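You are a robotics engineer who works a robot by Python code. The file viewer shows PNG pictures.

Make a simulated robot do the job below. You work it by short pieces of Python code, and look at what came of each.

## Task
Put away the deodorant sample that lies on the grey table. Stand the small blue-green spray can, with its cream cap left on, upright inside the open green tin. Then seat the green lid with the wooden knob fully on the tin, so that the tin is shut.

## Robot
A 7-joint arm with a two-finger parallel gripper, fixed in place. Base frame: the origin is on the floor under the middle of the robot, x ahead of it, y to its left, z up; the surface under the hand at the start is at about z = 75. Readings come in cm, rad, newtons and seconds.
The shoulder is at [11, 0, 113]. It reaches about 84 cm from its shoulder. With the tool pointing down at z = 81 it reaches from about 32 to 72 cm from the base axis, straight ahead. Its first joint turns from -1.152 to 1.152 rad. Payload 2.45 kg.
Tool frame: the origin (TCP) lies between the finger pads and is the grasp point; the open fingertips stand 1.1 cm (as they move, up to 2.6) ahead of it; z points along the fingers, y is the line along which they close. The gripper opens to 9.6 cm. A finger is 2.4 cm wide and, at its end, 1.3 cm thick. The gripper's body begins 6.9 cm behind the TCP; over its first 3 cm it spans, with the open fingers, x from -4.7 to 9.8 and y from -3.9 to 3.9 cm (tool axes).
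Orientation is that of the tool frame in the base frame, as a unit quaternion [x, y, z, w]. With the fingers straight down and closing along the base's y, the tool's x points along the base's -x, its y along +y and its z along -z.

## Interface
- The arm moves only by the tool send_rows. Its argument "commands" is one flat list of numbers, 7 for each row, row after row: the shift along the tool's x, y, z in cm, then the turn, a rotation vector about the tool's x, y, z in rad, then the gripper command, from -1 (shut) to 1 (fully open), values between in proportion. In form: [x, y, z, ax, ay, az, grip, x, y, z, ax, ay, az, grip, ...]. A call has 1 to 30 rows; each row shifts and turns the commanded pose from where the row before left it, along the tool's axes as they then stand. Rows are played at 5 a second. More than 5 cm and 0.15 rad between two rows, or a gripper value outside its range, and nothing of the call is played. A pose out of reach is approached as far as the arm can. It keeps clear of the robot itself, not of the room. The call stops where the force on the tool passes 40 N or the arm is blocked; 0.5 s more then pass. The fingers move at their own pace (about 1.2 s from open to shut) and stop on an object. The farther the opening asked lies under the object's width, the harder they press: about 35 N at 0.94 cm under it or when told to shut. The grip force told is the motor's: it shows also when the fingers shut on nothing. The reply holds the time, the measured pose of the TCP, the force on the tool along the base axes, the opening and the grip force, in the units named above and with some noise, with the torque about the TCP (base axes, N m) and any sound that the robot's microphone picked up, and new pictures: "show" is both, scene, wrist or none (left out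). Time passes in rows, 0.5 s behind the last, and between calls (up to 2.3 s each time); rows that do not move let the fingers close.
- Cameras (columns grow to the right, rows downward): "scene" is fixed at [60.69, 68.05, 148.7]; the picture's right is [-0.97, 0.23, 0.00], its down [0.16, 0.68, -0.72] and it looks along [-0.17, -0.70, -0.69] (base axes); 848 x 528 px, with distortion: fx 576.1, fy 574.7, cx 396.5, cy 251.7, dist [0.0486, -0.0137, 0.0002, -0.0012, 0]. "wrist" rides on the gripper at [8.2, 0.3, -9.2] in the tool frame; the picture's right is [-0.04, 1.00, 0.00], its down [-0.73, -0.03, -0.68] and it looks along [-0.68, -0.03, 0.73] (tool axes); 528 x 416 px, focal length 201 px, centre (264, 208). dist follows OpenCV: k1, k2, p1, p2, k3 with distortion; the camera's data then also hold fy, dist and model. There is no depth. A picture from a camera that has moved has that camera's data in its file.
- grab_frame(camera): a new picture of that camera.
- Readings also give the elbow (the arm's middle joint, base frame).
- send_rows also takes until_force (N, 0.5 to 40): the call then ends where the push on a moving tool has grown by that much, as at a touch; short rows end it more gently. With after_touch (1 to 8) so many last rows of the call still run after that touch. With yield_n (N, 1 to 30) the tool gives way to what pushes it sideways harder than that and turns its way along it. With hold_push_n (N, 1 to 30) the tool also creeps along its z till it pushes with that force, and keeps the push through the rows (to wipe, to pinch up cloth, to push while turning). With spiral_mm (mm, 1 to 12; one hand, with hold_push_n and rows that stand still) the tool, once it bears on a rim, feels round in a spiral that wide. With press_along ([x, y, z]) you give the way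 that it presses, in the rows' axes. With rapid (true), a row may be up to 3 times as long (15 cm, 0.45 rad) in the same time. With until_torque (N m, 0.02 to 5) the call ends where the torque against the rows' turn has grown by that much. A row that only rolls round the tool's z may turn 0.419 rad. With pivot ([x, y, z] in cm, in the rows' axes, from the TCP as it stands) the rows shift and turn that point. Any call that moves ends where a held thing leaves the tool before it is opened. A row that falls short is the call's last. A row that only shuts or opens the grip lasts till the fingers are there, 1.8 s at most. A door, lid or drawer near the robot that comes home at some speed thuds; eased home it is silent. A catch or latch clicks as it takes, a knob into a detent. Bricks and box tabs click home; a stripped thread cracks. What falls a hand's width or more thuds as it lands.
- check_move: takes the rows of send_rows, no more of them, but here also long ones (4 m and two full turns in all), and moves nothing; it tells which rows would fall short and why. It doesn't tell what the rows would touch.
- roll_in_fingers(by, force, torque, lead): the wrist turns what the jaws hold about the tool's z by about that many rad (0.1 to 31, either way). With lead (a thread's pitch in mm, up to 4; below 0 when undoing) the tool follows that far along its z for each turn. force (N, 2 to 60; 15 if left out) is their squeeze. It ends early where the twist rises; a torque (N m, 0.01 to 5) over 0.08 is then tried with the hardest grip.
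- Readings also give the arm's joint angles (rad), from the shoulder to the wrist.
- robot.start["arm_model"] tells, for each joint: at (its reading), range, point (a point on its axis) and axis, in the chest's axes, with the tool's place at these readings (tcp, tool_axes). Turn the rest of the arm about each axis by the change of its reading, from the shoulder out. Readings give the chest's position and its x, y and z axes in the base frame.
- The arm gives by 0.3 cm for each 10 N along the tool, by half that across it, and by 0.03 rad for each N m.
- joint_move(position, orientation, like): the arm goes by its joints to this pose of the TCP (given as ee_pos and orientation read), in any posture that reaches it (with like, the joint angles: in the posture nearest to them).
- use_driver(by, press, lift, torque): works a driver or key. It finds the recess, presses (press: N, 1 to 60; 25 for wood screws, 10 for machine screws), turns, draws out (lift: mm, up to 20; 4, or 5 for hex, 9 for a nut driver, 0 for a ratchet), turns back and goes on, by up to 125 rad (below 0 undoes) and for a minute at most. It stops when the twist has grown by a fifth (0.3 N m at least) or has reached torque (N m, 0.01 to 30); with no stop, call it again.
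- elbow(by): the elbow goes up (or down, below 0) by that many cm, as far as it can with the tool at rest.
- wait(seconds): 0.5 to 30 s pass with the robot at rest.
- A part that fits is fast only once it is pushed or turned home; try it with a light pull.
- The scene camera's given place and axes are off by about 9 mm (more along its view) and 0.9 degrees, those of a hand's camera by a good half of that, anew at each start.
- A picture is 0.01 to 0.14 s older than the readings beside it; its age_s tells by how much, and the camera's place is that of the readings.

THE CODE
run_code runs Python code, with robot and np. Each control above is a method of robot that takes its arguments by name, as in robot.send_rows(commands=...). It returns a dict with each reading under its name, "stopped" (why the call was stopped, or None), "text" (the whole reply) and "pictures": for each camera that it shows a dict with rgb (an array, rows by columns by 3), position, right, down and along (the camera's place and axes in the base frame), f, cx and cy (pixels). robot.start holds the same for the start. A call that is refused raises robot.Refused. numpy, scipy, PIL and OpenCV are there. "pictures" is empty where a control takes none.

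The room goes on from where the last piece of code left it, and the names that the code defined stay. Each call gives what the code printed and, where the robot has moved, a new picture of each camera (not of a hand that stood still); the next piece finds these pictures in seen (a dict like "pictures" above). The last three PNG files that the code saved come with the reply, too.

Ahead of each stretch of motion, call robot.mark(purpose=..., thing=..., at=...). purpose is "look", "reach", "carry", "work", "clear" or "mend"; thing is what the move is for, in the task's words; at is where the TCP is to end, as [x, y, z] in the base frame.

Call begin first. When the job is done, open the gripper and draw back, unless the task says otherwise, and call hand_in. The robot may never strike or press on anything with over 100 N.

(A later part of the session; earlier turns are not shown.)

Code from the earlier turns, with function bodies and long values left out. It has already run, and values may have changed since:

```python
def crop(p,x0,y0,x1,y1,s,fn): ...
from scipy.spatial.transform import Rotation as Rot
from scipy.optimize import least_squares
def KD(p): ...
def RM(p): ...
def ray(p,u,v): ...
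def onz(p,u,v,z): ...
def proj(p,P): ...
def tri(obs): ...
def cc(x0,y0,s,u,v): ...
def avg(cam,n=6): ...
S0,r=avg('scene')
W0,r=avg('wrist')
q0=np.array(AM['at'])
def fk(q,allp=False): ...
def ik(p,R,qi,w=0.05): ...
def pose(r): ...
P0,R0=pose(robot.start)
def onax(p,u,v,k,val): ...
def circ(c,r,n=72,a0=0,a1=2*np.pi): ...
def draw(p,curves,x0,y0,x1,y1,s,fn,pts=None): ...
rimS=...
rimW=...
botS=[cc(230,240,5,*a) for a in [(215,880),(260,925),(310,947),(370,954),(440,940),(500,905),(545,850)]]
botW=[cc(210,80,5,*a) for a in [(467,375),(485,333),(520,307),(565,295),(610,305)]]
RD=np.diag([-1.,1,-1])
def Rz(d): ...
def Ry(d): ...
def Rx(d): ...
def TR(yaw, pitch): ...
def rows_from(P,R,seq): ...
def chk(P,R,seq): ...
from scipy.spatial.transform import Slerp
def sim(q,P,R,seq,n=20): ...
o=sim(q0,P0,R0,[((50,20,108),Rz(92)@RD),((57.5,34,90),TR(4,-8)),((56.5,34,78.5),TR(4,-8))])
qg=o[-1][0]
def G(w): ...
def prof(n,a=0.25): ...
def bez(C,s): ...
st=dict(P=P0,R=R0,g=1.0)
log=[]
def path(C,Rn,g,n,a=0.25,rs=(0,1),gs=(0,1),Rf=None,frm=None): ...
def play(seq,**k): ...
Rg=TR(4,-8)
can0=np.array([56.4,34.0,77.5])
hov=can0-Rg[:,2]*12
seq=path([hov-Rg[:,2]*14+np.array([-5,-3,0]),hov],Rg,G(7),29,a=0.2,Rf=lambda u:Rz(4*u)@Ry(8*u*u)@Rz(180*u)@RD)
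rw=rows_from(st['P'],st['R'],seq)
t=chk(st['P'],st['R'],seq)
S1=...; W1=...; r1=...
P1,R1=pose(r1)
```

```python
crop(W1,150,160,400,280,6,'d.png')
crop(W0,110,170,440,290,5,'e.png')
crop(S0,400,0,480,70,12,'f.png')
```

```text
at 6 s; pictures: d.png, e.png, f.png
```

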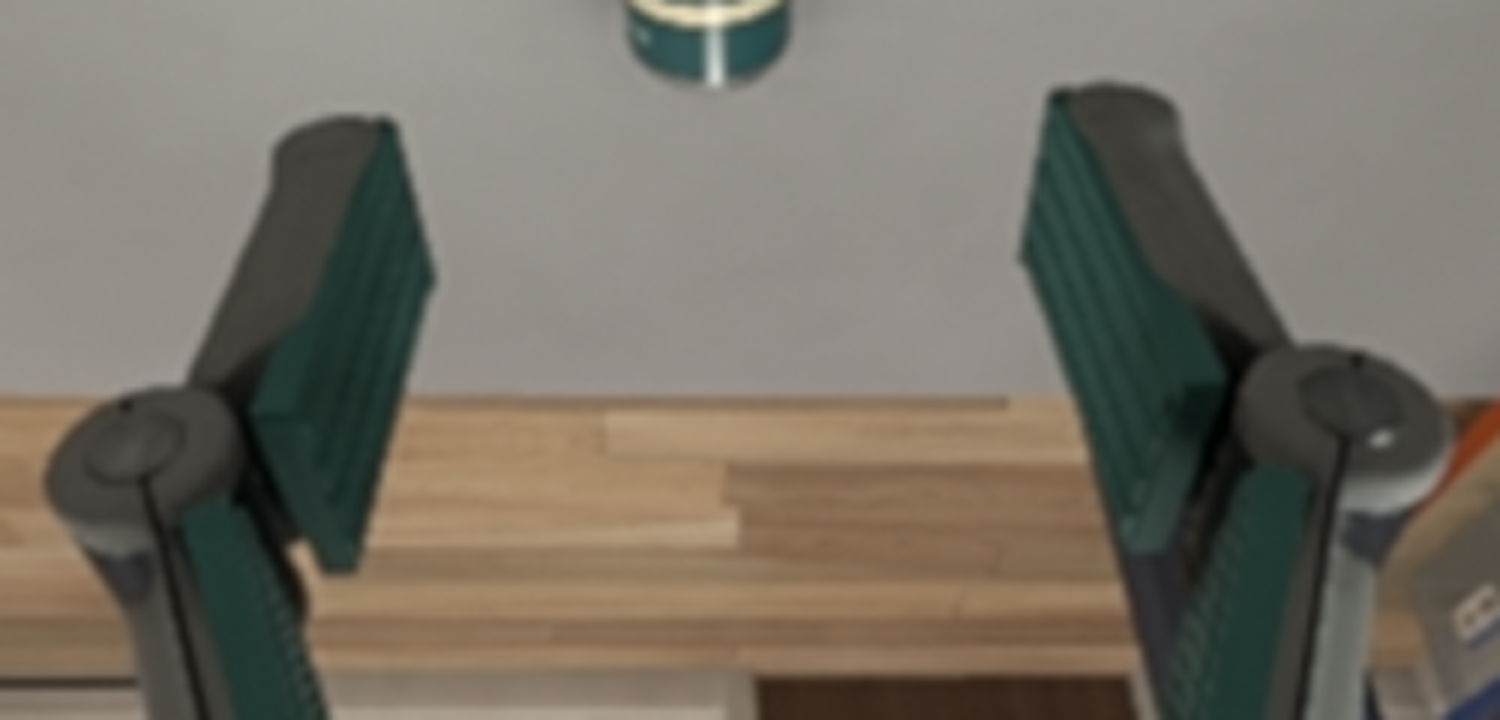

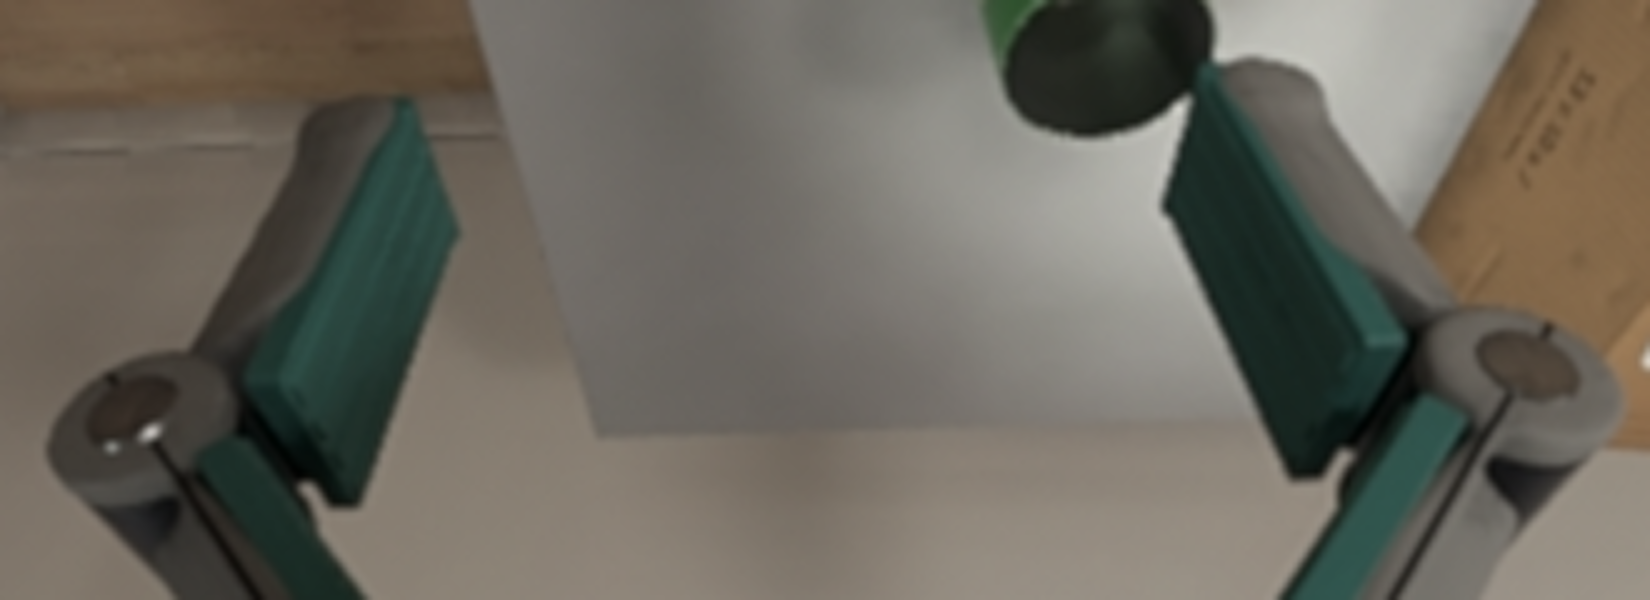

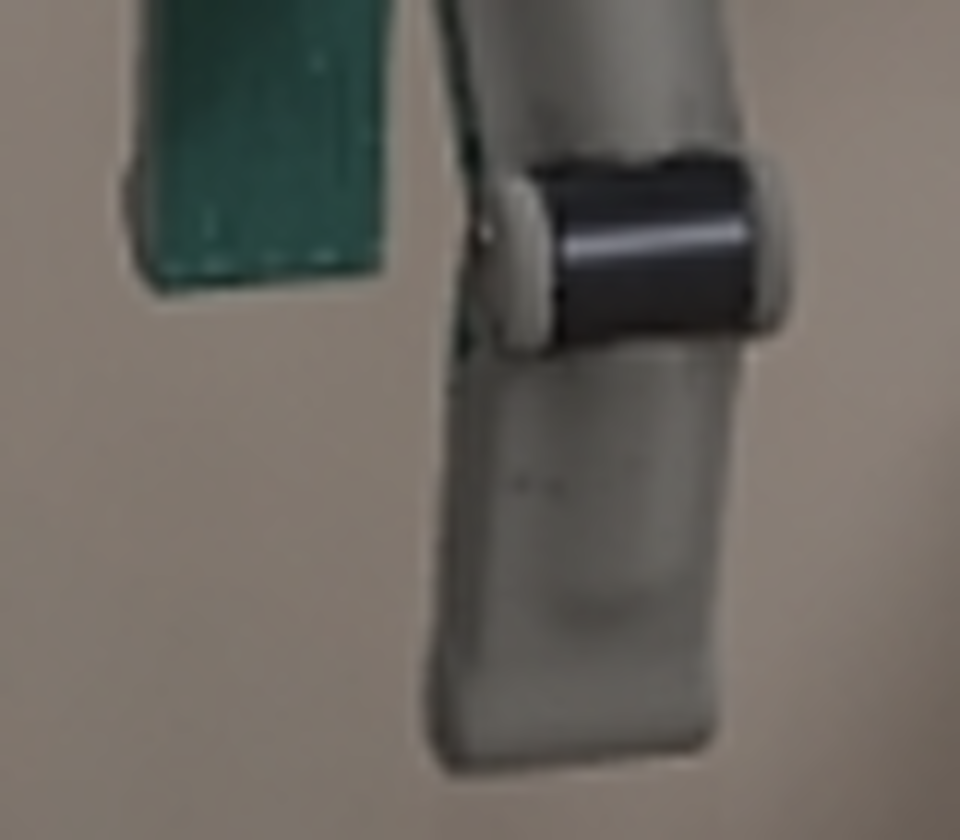

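```python
MP=np.array([8.2,0.34,-9.2]); M=(RM(W0)@R0+RM(W1)@R1)/2; U,_,Vt=np.linalg.svd(M); MR=U@Vt
par={}  # name:(init,sigma)
def addp(n,v,s): par[n]=(np.atleast_1d(np.array(v,float)),s)
addp('wt',[0,0,0],0.4);addp('wr',[0,0,0],0.008);addp('stt',[0,0,0],0.8);addp('sr',[0,0,0],0.012)
addp('zt',75.5,3);addp('tin',[63,21],5);addp('rt',5.15,1);addp('zr',89,3);addp('rb',5.15,1)
addp('can',[61.5,34.4],5);addp('cyaw',0.07,.3);addp('rc',1.78,.5);addp('s',[3.0,4.2,8.4,10.0],2)
addp('corner',[35.6,-13.6],9);addp('boxc',[58.8,53],9);addp('edge',0.,.2)
addp('tipx',1.1,.1);addp('tipz',1.05,.1);addp('basez',-3.3,1);addp('dz7',0.95,.5);addp('kn',[1.4,1.05,-3.9],.6);addp('dw',0.,.03)
views={}
def addv(n,p,rd=None):
    Rt=RM(p).T@MR; Pt=p['position']-Rt@MP
    if rd is not None:
        Pr,Rr=rd; Pt=(Pt+Pr)/2; Rt=Slerp([0,1],Rot.from_matrix([Rt,Rr]))(.5).as_matrix()
    views[n]=(p,Pt,Rt); addp(n+'t',[0,0,0],0.07); addp(n+'r',[0,0,0],0.002)
addv('W0',W0,(P0,R0));addv('W1',W1,(P1,R1))
rv=lambda v:Rot.from_rotvec(v).as_matrix()
def toolpose(x,n):
    p,Pt,Rt=views[n]; return Pt+x.get(n+'t',0),rv(x.get(n+'r',np.zeros(3)))@Rt
def cam(x,n):
    if n=='S':
        p=dict(S0); p['position']=S0['position']+x['stt']; p['right'],p['down'],p['along']=RM(S0)@rv(x['sr']).T; return p
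    if n=='T': p,Pt,Rt=W0,np.zeros(3),np.eye(3)
    else: p=views[n][0]; Pt,Rt=toolpose(x,n)
    p=dict(p); p['position']=Pt+Rt@(MP+x['wt']); p['right'],p['down'],p['along']=MR@rv(x['wr']).T@Rt.T; return p
def circ3(c,ax,r,n=240):
    ax=np.array(ax,float); e1=np.cross(ax,[0,1,0.]);e1/=np.linalg.norm(e1);e2=np.cross(ax,e1);a=np.linspace(0,2*np.pi,n+1)[:,None]
    return np.array(c)+r*(np.cos(a)*e1+np.sin(a)*e2)
def dcurve(p,C,pts):
    Q=proj(p,C); A=Q[:-1];B=Q[1:]-A; out=[]
    for t in np.array(pts):
        u=np.clip(((t-A)*B).sum(1)/(B*B).sum(1),0,1); d=np.linalg.norm(A+u[:,None]*B-t,axis=1); i=d.argmin()
        out.append((B[i,0]*(t-A[i])[1]-B[i,1]*(t-A[i])[0])/np.linalg.norm(B[i]))
    return np.array(out)
def dsil(p,c,ax,r,pts):
    out=[]
    for u,v in pts:
        n=np.cross(ray(p,u,v),ax);n/=np.linalg.norm(n); out.append((abs(n@(c-p['position']))-r)*p['f']/np.linalg.norm(c-p['position']))
    return np.array(out)
def L(x0,y0,s,l): return [cc(x0,y0,s,*a) for a in l]
EZ=np.array([0,0,1.])
rimW1=L(340,0,5,[(930,265),(820,352),(730,432),(625,540),(530,660),(465,770),(443,860),(458,930),(510,977),(600,1000),(700,1002),(810,988),(925,962)])
botW1=L(340,0,5,[(213,5),(160,88),(115,180),(87,270),(76,350),(85,425)])
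def o_base(x,C):
    zt=x['zt'][0]; o={}
    rim=circ3([*x['tin'],x['zr'][0]],EZ,x['rt'][0]); bot=circ3([*x['tin'],zt],EZ,x['rb'][0])
    o['rimS']=dcurve(C['S'],rim,rimS);o['rimW0']=dcurve(C['W0'],rim,rimW);o['rimW1']=dcurve(C['W1'],rim,rimW1)
    o['botS']=dcurve(C['S'],bot,botS);o['botW0']=dcurve(C['W0'],bot,botW);o['botW1']=dcurve(C['W1'],bot,botW1)
    o['rb']=(x['rb']-x['rt']-0.02)/0.1
    a=np.array([np.cos(x['cyaw'][0]),np.sin(x['cyaw'][0]),0]); rc=x['rc'][0]; top=np.array([*x['can'],zt+rc]); s=x['s']
    cs=[circ3(top-a*k,a,rc,80) for k in (0,*s)]
    for i,(l1,l2) in enumerate([([(262,187),(310,206),(390,212),(470,201),(535,178),(400,104),(300,128),(500,112)],[(153,360),(165,440),(183,520),(203,582)]),
        ([(285,452),(340,477),(400,483),(470,472),(530,443)],[(325,308),(346,370),(365,450),(374,520)]),
        ([(305,548),(350,567),(420,571),(480,559),(525,532)],[(388,297),(412,365),(430,440),(437,500)]),
        ([(325,833),(370,855),(420,861),(480,851),(525,823)],[(650,213),(675,275),(695,345),(707,420)]),
        ([(345,925),(390,947),(470,943),(510,917)],[(750,187),(775,240),(795,315),(803,390)])]):
        o['cW%d'%i]=dcurve(C['W1'],cs[i],L(215,55,8,l1)); o['cS%d'%i]=dcurve(C['S'],cs[i],L(310,420,8,l2))
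    o['cW0s']=dcurve(C['W0'],cs[3],L(210,80,5,[(815,215),(840,218),(865,217)]))
    o['silW']=dsil(C['W1'],top-a*4,a,rc,L(215,55,8,[(248,210),(267,410),(560,190),(553,400),(305,810),(545,800)]))
    o['silS']=dsil(C['S'],top-a*4,a,rc,L(310,420,8,[(170,347),(310,307),(220,579),(360,533),(450,270),(700,194),(500,490),(760,417)]))
    o['silW0']=dsil(C['W0'],top-a*4,a,rc,L(210,80,5,[(772,335),(843,335),(801,213),(878,213)]))
    cn=np.array([*x['corner'],zt]); bx=np.array([*x['boxc'],zt])
    o['corner']=np.r_[proj(C['S'],cn)[0]-(426.5,214),proj(C['W0'],cn)[0]-cc(0,0,2.5,417,103),proj(C['W1'],cn)[0]-cc(340,0,5,835,1136)]*.6
    o['box']=np.r_[proj(C['W0'],bx)[0]-cc(0,0,2.5,1091,339),proj(C['W1'],bx)[0]-cc(0,0,2.5,225,241)]*.7
    def fp(w,dz):
        h=w/2+x['dw'][0];tx=x['tipx'][0];tz=x['tipz'][0]+dz;bz=x['basez'][0]+dz;k=x['kn']
        return np.array([[tx,-h,tz],[-tx,-h,tz],[tx,h,tz],[-tx,h,tz],[-tx,-h,bz],[-tx,h,bz],[k[0],-h-k[1],k[2]+dz],[k[0],h+k[1],k[2]+dz]])
    o['f96']=(proj(C['T'],fp(9.6,0))-L(110,170,5,[(412,97),(460,233),(1201,63),(1162,207),(358,506),(1292,479),(133,412),(1529,365)])).ravel()*.7
    o['f70']=(proj(C['T'],fp(7,x['dz7'][0]))-L(150,160,6,[(393,117),(437,278),(1050,90),(1018,258),(356,574),(1126,555),(134,444),(1353,397)])).ravel()*.7
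    Pt,Rt=toolpose(x,'W0')
    o['fS']=(proj(C['S'],Pt+fp(9.6,0)[:2]@Rt.T)-L(400,0,12,[(384,272),(157,295)])).ravel()*.7
    return o
OBS=[o_base]; X={}
def solve(show=True):
    names=list(par); sz=[len(par[n][0]) for n in names]; ix=np.r_[0,np.cumsum(sz)]
    v0=np.concatenate([par[n][0] for n in names]); sg=np.concatenate([np.full(k,1.)*par[n][1] for n,k in zip(names,sz)])
    vi=np.concatenate([X.get(n,par[n][0]) for n in names])
    un=lambda v:{n:v[ix[i]:ix[i+1]] for i,n in enumerate(names)}
    def allo(v):
        x=un(v);C={n:cam(x,n) for n in ['S','T',*views]};o={}
        for f in OBS:o.update(f(x,C))
        return o
    s=least_squares(lambda v:np.r_[np.concatenate(list(allo(v).values()))/0.5,(v-v0)/sg],vi,x_scale=np.minimum(sg,.3),loss='soft_l1',f_scale=2,max_nfev=40)
    X.update(un(s.x)); sd=un(np.sqrt(np.diag(np.linalg.inv(s.jac.T@s.jac))))
    if show:
        for n in names: print(n,X[n],'+-',sd[n])
        print({k:round(float(np.sqrt(np.mean(v**2))),2) for k,v in allo(s.x).items()})
solve()
Sc=cam(X,'S'); Pt,Rt=toolpose(X,'W1')
St=dict(Sc); St['position']=Rt.T@(Sc['position']-Pt); St['right'],St['down'],St['along']=RM(Sc)@Rt
for y in (-1.5,-2,-2.5): print('side box',onax(St,*cc(220,300,6,1002,472),1,y),onax(St,*cc(220,300,6,972,368),1,y),onax(St,*cc(220,300,6,925,232),1,-y))
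```

```text
wt [ 0.224 -0.418  0.322] +- [0.069 0.037 0.112]
wr [-0.003  0.003  0.005] +- [0.002 0.002 0.003]
stt [ 0.389 -0.036  0.145] +- [0.291 0.238 0.252]
sr [ 0.006  0.002 -0.   ] +- [0.003 0.003 0.004]
zt [74.988] +- [0.169]
tin [63.182 20.983] +- [0.077 0.076]
rt [5.212] +- [0.02]
zr [88.393] +- [0.13]
rb [5.222] +- [0.035]
can [61.372 34.42 ] +- [0.086 0.075]
cyaw [0.068] +- [0.005]
rc [1.728] +- [0.017]
s [2.798 3.878 8.249 9.899] +- [0.027 0.03  0.041 0.049]
corner [ 35.317 -14.691] +- [0.162 0.184]
boxc [58.474 52.182] +- [0.131 0.144]
edge [0.] +- [0.2]
tipx [1.145] +- [0.021]
tipz [1.022] +- [0.097]
basez [-3.238] +- [0.105]
dz7 [0.949] +- [0.032]
kn [ 1.336  1.171 -3.655] +- [0.146 0.109 0.153]
dw [0.035] +- [0.028]
W0t [-0.013  0.02  -0.008] +- [0.067 0.068 0.066]
W0r [-0.     0.     0.001] +- [0.002 0.002 0.002]
W1t [ 0.01  -0.019  0.008] +- [0.067 0.067 0.066]
W1r [-0.     0.002 -0.   ] +- [0.002 0.002 0.002]
{'rimS': 0.28, 'rimW0': 0.53, 'rimW1': 0.21, 'botS': 0.23, 'botW0': 0.29, 'botW1': 0.29, 'rb': 0.09, 'cW0': 0.42, 'cS0': 0.24, 'cW1': 0.18, 'cS1': 0.2, 'cW2': 0.24, 'cS2': 0.23, 'cW3': 0.09, 'cS3': 0.12, 'cW4': 0.37, 'cS4': 0.21, 'cW0s': 0.19, 'silW': 0.43, 'silS': 0.25, 'silW0': 0.1, 'corner': 0.13, 'box': 0.17, 'f96': 0.59, 'f70': 0.47, 'fS': 0.21}
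side box [-4.803 -1.5   -8.056] [ -4.778  -1.5   -11.35 ] [ -4.795   1.5   -11.212]
side box [-4.773 -2.    -8.859] [ -4.749  -2.    -12.102] [ -4.822   2.    -10.523]
side box [-4.743 -2.5   -9.662] [ -4.719  -2.5   -12.854] [-4.849  2.5   -9.833]
at 6 s; pictures: none, as the robot has not moved
```

```python
ca=np.array([np.cos(.068),np.sin(.068),0]); ctop=np.array([*X['can'],75+1.73])
gp=ctop-ca*4.7-Rg[:,2]*1.48; print(gp)
seq=path([gp],Rg,G(5.6),9,a=0.4)
t=chk(st['P'],st['R'],seq); print(t)
if 'every row' in t:
    robot.mark(purpose='reach',thing='small blue-green spray can',at=[float(v) for v in gp])
    r=play(seq)
    if not r['stopped'] and np.linalg.norm(r['ft_force'])<3 and np.linalg.norm(pose(r)[0]-gp)<.35:
        r=play([(gp,Rg,G(2.75))])
    S2,_=avg('scene'); W2,_=avg('wrist'); r2=r
    crop(W2,150,60,400,280,4,'a.png')
```

```text
[56.889 34.115 78.196]
every row is in reach
t: 8.3
ee_pos: [56.84, 34.25, 78.18]
orientation: [0.997, 0.036, -0.07, -0.001]
ft_force: [-0.3, -0.3, 0.1]
moment: [0.01, 0.02, 0.04]
width: 5.77
grip_force: 0.0
joint angles: [-0.473, 1.573, 0.559, 0.541, -0.529, 1.222, -2.47]
elbow: [38.96, 15.89, 110.66]
joints allow a turn about the tool's z of: [5.76, -0.524]
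chest position: [11.02, 0.03, 113.04]
chest axes: [[1.0, 0.0, 0.0], [0.0, 1.0, 0.0], [0.0, 0.0, 1.0]]
err [-0.049  0.135 -0.016] [0.007 0.001 0.002]
t: 9.5
ee_pos: [56.83, 34.25, 78.19]
orientation: [0.997, 0.036, -0.07, -0.001]
ft_force: [-1.2, 0.8, 0.2]
mean force: [-0.06, -0.03, -0.17]
moment: [0.02, 0.03, -0.02]
width: 3.45
grip_force: 19.6
joint angles: [-0.473, 1.573, 0.559, 0.543, -0.529, 1.222, -2.47]
elbow: [38.96, 15.89, 110.66]
joints allow a turn about the tool's z of: [5.76, -0.524]
chest position: [11.02, 0.03, 113.04]
chest axes: [[1.0, 0.0, 0.0], [0.0, 1.0, 0.0], [0.0, 0.0, 1.0]]
err [-0.059  0.135 -0.006] [0.007 0.001 0.002]
at 10 s; pictures: scene, wrist, a.png
```

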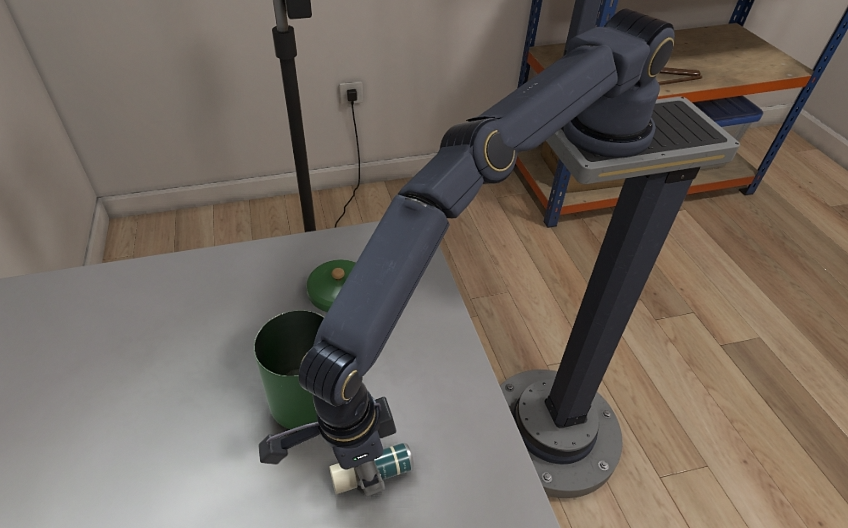

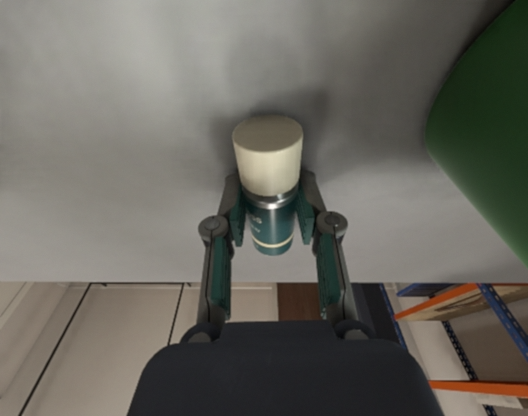

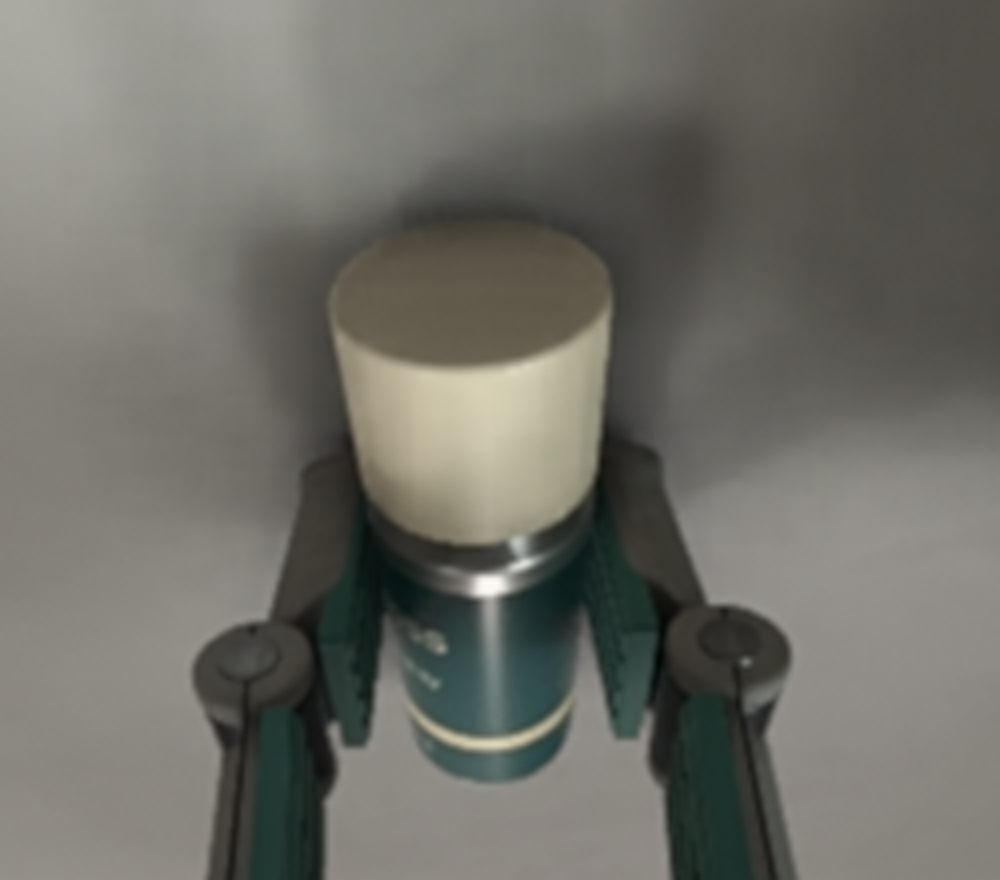

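```python
P2,R2=pose(r2)
cg_t=np.array([0,0,1.48])           # can's axis point in the tool
ax_t=Rg.T@ca; ax_t[1]=0; ax_t/=np.linalg.norm(ax_t); print(ax_t)
def standpath(xy,yaw,n=18):
    c0=st['P']+st['R']@cg_t; c1=np.array([*xy,75+5.6+0.9]); out=[]
    for s in prof(n,0.3):
        u=np.clip((s-0.06)/0.88,0,1)
        R=TR(4+(yaw-4)*u,-8+90*u); c=bez([c0,c0+[0,0,7],c1+[0,0,3],c1],s); out.append((c-R@cg_t,R,st['g']))
    return out
for xy,yaw in (((56,34),4),((56,34),-5),((55,34),-12)):
    sq=standpath(xy,yaw); q=np.array(r2['joint angles']); Q=[q]
    for p,R,g in sq: q,e=ik(p,R,q); Q.append(q)
    Q=np.array(Q); low=[(p+R@(cg_t-ax_t*5.6))[2]-1.73*np.sqrt(1-min(1,(R@ax_t)[2]**2))-75 for p,R,g in sq]
    print(xy,yaw,abs(Q[:,5]).min(),abs(np.diff(Q,axis=0)).max(0),Q[-1],e,np.round(low,1),chk(st['P'],st['R'],sq))
```

```text
[ 0.99   0.    -0.139]
(56, 34) 4 0.12356736143561237 [0.265 0.115 0.314 0.23  0.697 0.263 0.639] [-1.116  1.474 -0.176  1.542 -2.096  1.216 -0.021] 5.439289652621984e-07 [0.2 0.6 1.3 1.7 2.1 2.4 2.6 2.7 2.7 2.6 2.4 2.2 1.9 1.6 1.4 1.2 1.  0.9] every row is in reach
(56, 34) -5 0.1948461684874455 [0.268 0.116 0.319 0.23  0.643 0.207 0.656] [-1.117  1.495 -0.131  1.409 -1.888  1.228 -0.185] 6.129824322377848e-07 [0.2 0.6 1.3 1.7 2.1 2.4 2.6 2.7 2.7 2.6 2.4 2.2 1.9 1.6 1.4 1.2 1.  0.9] every row is in reach
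(55, 34) -12 0.269910476085311 [0.247 0.117 0.281 0.232 0.487 0.203 0.516] [-1.117  1.516 -0.078  1.308 -1.743  1.288 -0.301] 6.875895604663016e-07 [0.2 0.6 1.3 1.7 2.1 2.4 2.6 2.7 2.7 2.6 2.4 2.2 1.9 1.6 1.4 1.2 1.  0.9] every row is in reach
at 10 s; pictures: scene, wrist
```

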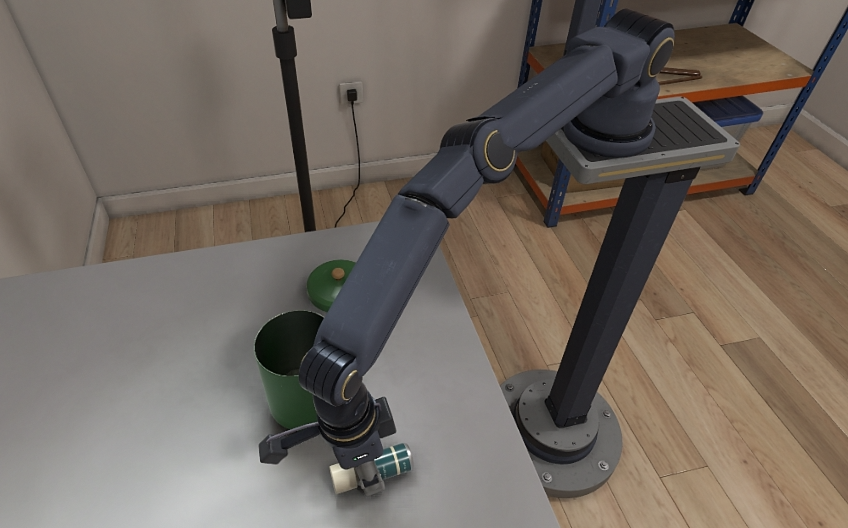

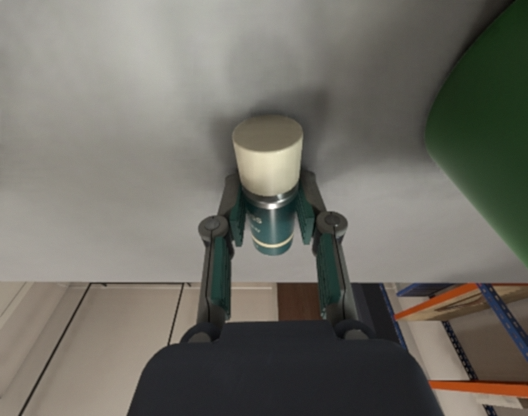

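```python
def standpath(xy,yaw,n=20):
    c0=st['P']+st['R']@cg_t; c1=np.array([*xy,75+5.6+1.0]); out=[]
    for s in prof(n,0.25):
        u=np.clip((s-0.07)/0.86,0,1)
        R=TR(4+(yaw-4)*u,-8+90*u); c=bez([c0,c0+[0,0,9],c1+[0,0,4.5],c1],s); out.append((c-R@cg_t,R,st['g']))
    return out
seq=standpath((56,34),-5)
t=chk(st['P'],st['R'],seq); print(t)
if 'every row' in t:
    robot.mark(purpose='carry',thing='small blue-green spray can',at=[float(v) for v in seq[-1][0]-[0,0,1]])
    r=play(seq)
    S3,_=avg('scene'); W3,_=avg('wrist'); r3=r
    crop(W3,0,0,528,416,2.5,'a.png'); crop(S3,300,380,600,528,4,'b.png'); crop(W3,150,60,400,280,4,'c.png')
```

```text
every row is in reach
t: 13.8
ee_pos: [54.39, 34.31, 81.61]
orientation: [0.754, -0.036, 0.655, 0.028]
ft_force: [-0.4, -1.0, -0.7]
moment: [-0.01, -0.01, -0.01]
width: 3.45
grip_force: 19.8
joint angles: [-1.031, 1.487, -0.012, 1.405, -1.974, 1.314, -0.222]
elbow: [27.4, 27.88, 112.82]
joints allow a turn about the tool's z of: [3.665, -2.793]
chest position: [11.02, 0.03, 113.04]
chest axes: [[1.0, 0.0, 0.0], [0.0, 1.0, 0.0], [0.0, 0.0, 1.0]]
err [-0.15   0.182 -0.196] [ 0.005  0.    -0.004]
at 14 s; pictures: scene, wrist, a.png, b.png, c.png
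```

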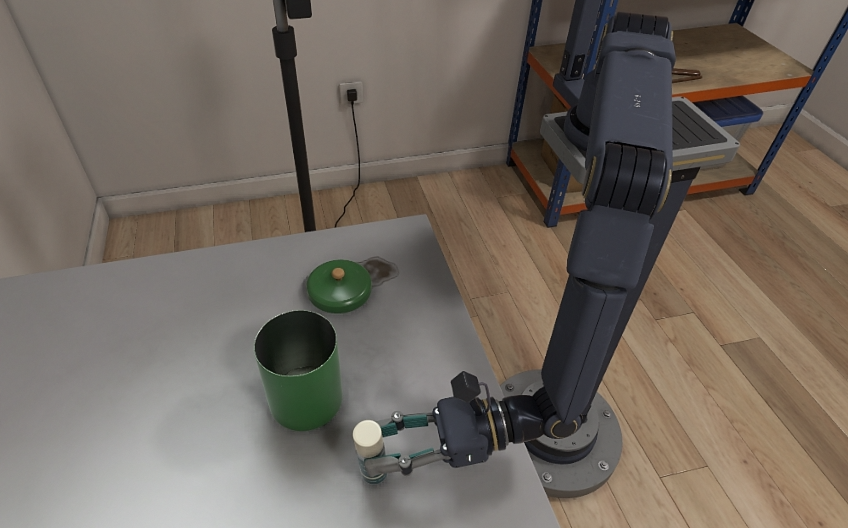

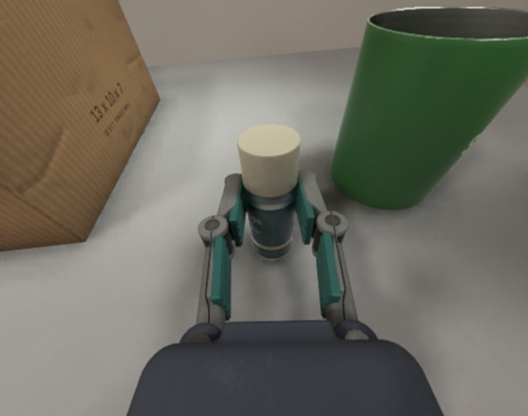

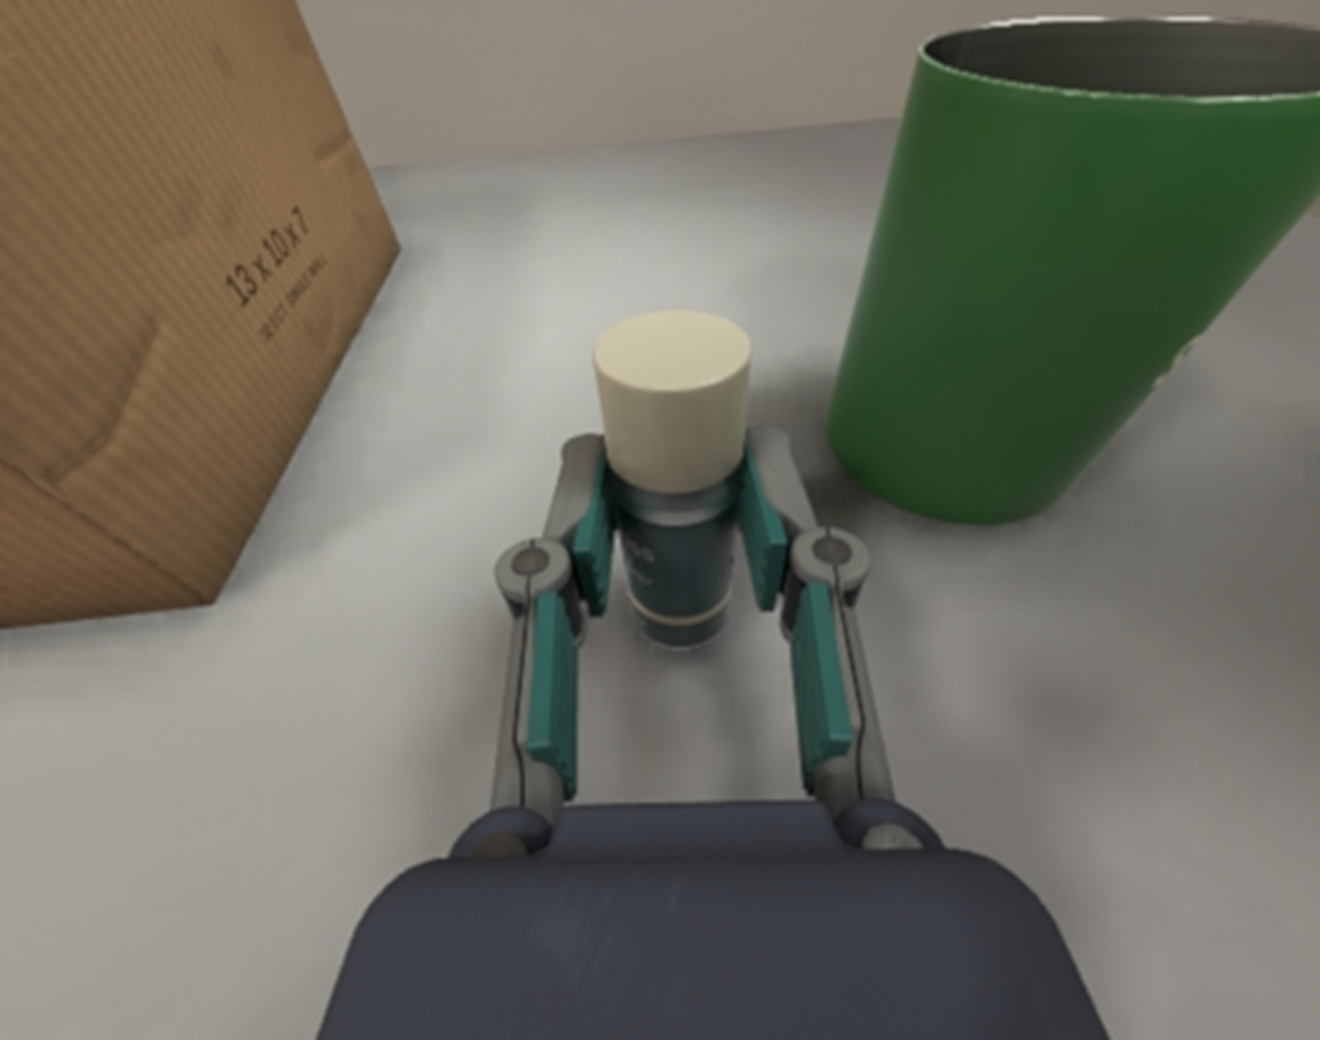

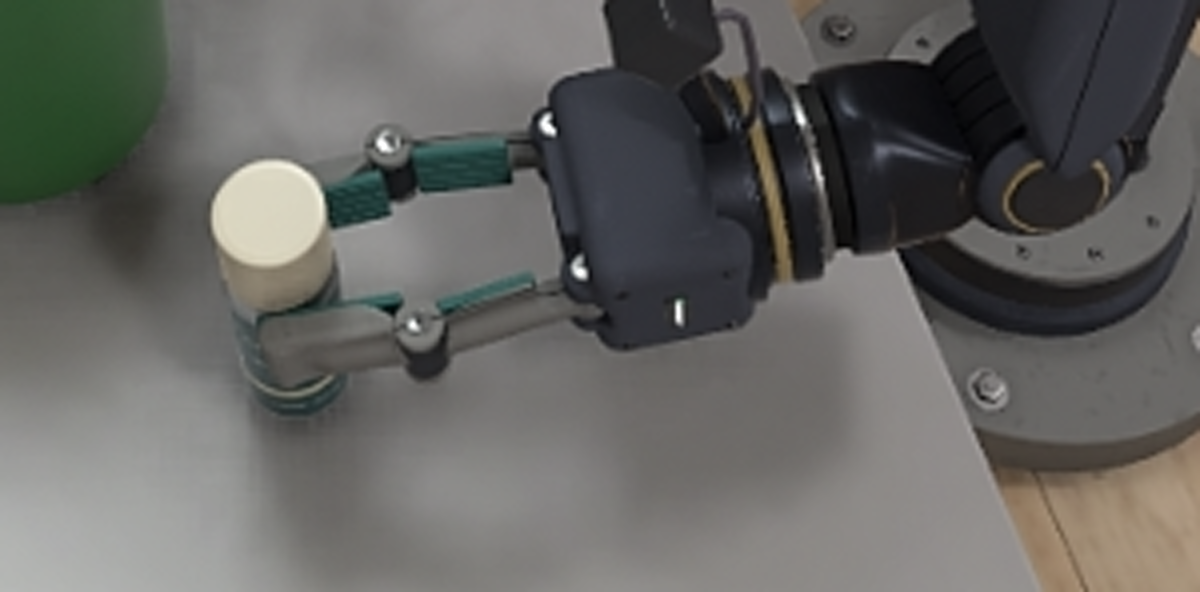

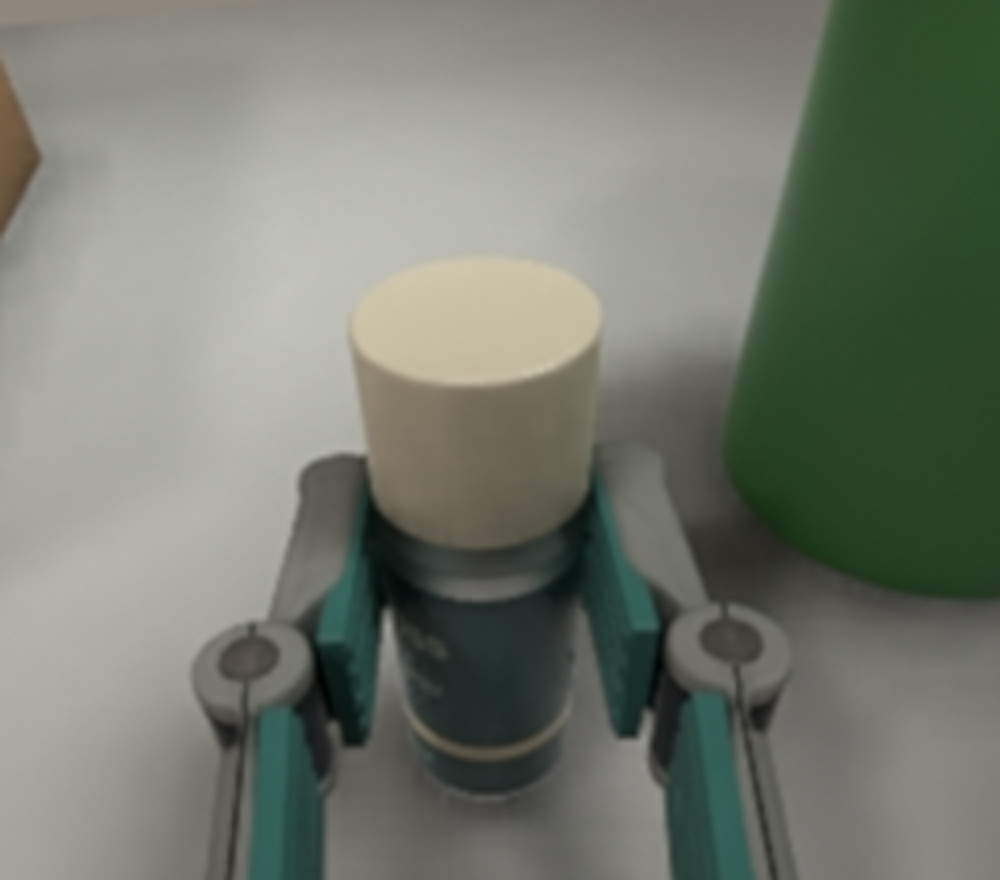

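```python
addv('W2',W2,pose(r2)); addv('W3',W3,pose(r3))
def fitcan(obs,top0,ax0):
    ax0=np.array(ax0,float); e1=np.cross(ax0,[0,1,0]);e1/=np.linalg.norm(e1);e2=np.cross(ax0,e1); ss=[0,*X['s']]
    def un(v):
        a=ax0+v[3]*e1+v[4]*e2; return v[:3],a/np.linalg.norm(a)
    def f(v):
        t,a=un(v); o=[]
        for p,k,pts in obs:
            o.append(dsil(p,t-a*4,a,1.735,pts) if k<0 else dcurve(p,circ3(t-a*ss[k],a,1.735,120),pts))
        return np.concatenate(o)
    s=least_squares(f,[*top0,0,0]); return (*un(s.x),np.std(s.fun))
T=cam(X,'T'); l=lambda a:L(150,60,4,a)
o2=[(0,l([(330,305),(370,350),(465,367),(560,347),(611,295),(570,243),(470,220),(375,248)])),(1,l([(380,510),(420,536),(475,545),(540,533),(580,505)])),(2,l([(420,582),(485,597),(545,582)])),(3,l([(425,725),(490,744),(555,722)])),(4,l([(445,770),(490,781),(540,769)])),(-1,l([(334,335),(358,470),(610,325),(598,460),(408,705),(577,700)]))]
o3=[(0,l([(350,322),(385,366),(475,384),(565,362),(602,315),(565,272),(478,256),(390,277)])),(1,l([(385,513),(425,540),(480,549),(540,537),(578,508)])),(2,l([(425,588),(485,602),(545,587)])),(3,l([(425,736),(488,755),(550,733)])),(4,l([(445,783),(488,794),(535,783)])),(-1,l([(353,350),(370,480),(601,340),(591,475),(404,710),(571,708)]))]
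print('tool W2',fitcan([(T,k,p) for k,p in o2],cg_t+ax_t*4.7,ax_t),'expected',cg_t+ax_t*4.7,ax_t)
print('tool W3',fitcan([(T,k,p) for k,p in o3],cg_t+ax_t*4.7,ax_t))
C3=cam(X,'W3'); Sc=cam(X,'S')
t3,a3,e=fitcan([(C3,k,p) for k,p in o3],[56,34,86.3],[0,0,1]); print(t3,a3,e)
Sd=dict(Sc,rgb=S3['rgb'])
draw(Sd,[circ3(t3-a3*s,a3,1.735,40) for s in (0,*X['s'])],335,405,425,495,10,'a.png')
crop(S3,335,405,425,495,10,'b.png'); crop(S2,310,420,430,510,8,'c.png')
```

```text
tool W2 (array([ 4.477, -0.066,  1.008]), array([ 0.992, -0.016, -0.126]), np.float64(0.5163499654474054)) expected [4.654 0.    0.826] [ 0.99   0.    -0.139]
tool W3 (array([3.814, 0.004, 1.775]), array([ 0.998,  0.001, -0.063]), np.float64(0.45398512270654556))
[56.723 34.1   85.164] [ 0.077 -0.012  0.997] 0.4546421920404419
at 14 s; pictures: a.png, b.png, c.png
```

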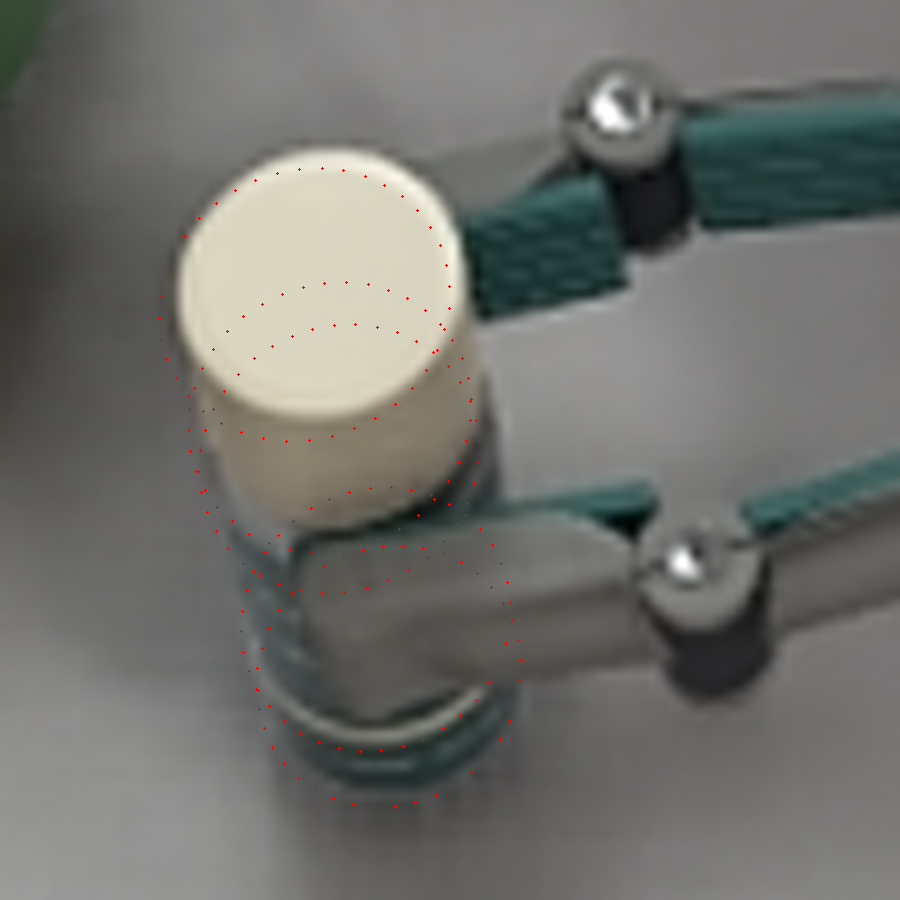

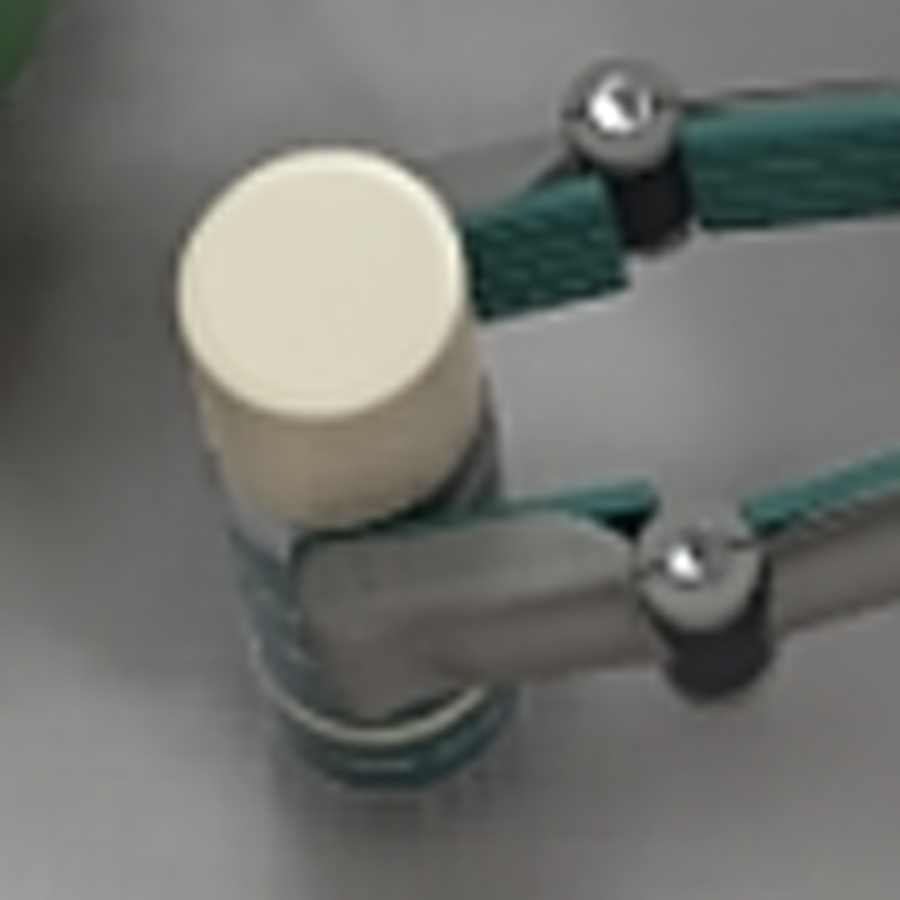

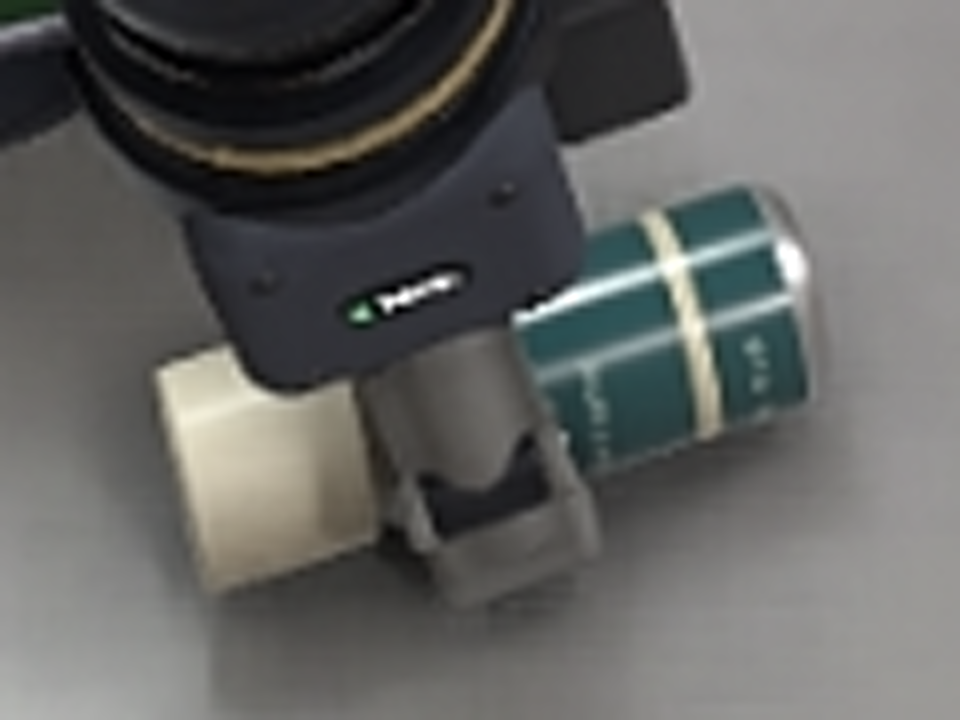

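```python
r=robot.wait(seconds=0.5); print(r['text'])
W3b,_=avg('wrist'); print(W3b['position']-W3['position'])
crop(W3b,150,60,400,280,4,'a.png'); crop(W3b,320,0,528,220,5,'b.png'); crop(W3b,235,215,310,275,12,'c.png')
```

```text
t: 14.3
ee_pos: [54.38, 34.32, 81.61]
orientation: [0.754, -0.036, 0.655, 0.028]
ft_force: [0.5, -0.1, -1.0]
mean force: [-0.05, 0.22, -0.48]
moment: [0.02, 0.0, 0.04]
width: 3.45
grip_force: 19.9
joint angles: [-1.031, 1.487, -0.014, 1.405, -1.974, 1.314, -0.222]
elbow: [27.83, 27.9, 112.9]
chest position: [11.02, 0.03, 113.04]
chest axes: [[1.0, 0.0, 0.0], [0.0, 1.0, 0.0], [0.0, 0.0, 1.0]]
[-0.01  0.    0.  ]
at 14 s; pictures: scene, wrist, a.png, b.png, c.png
```

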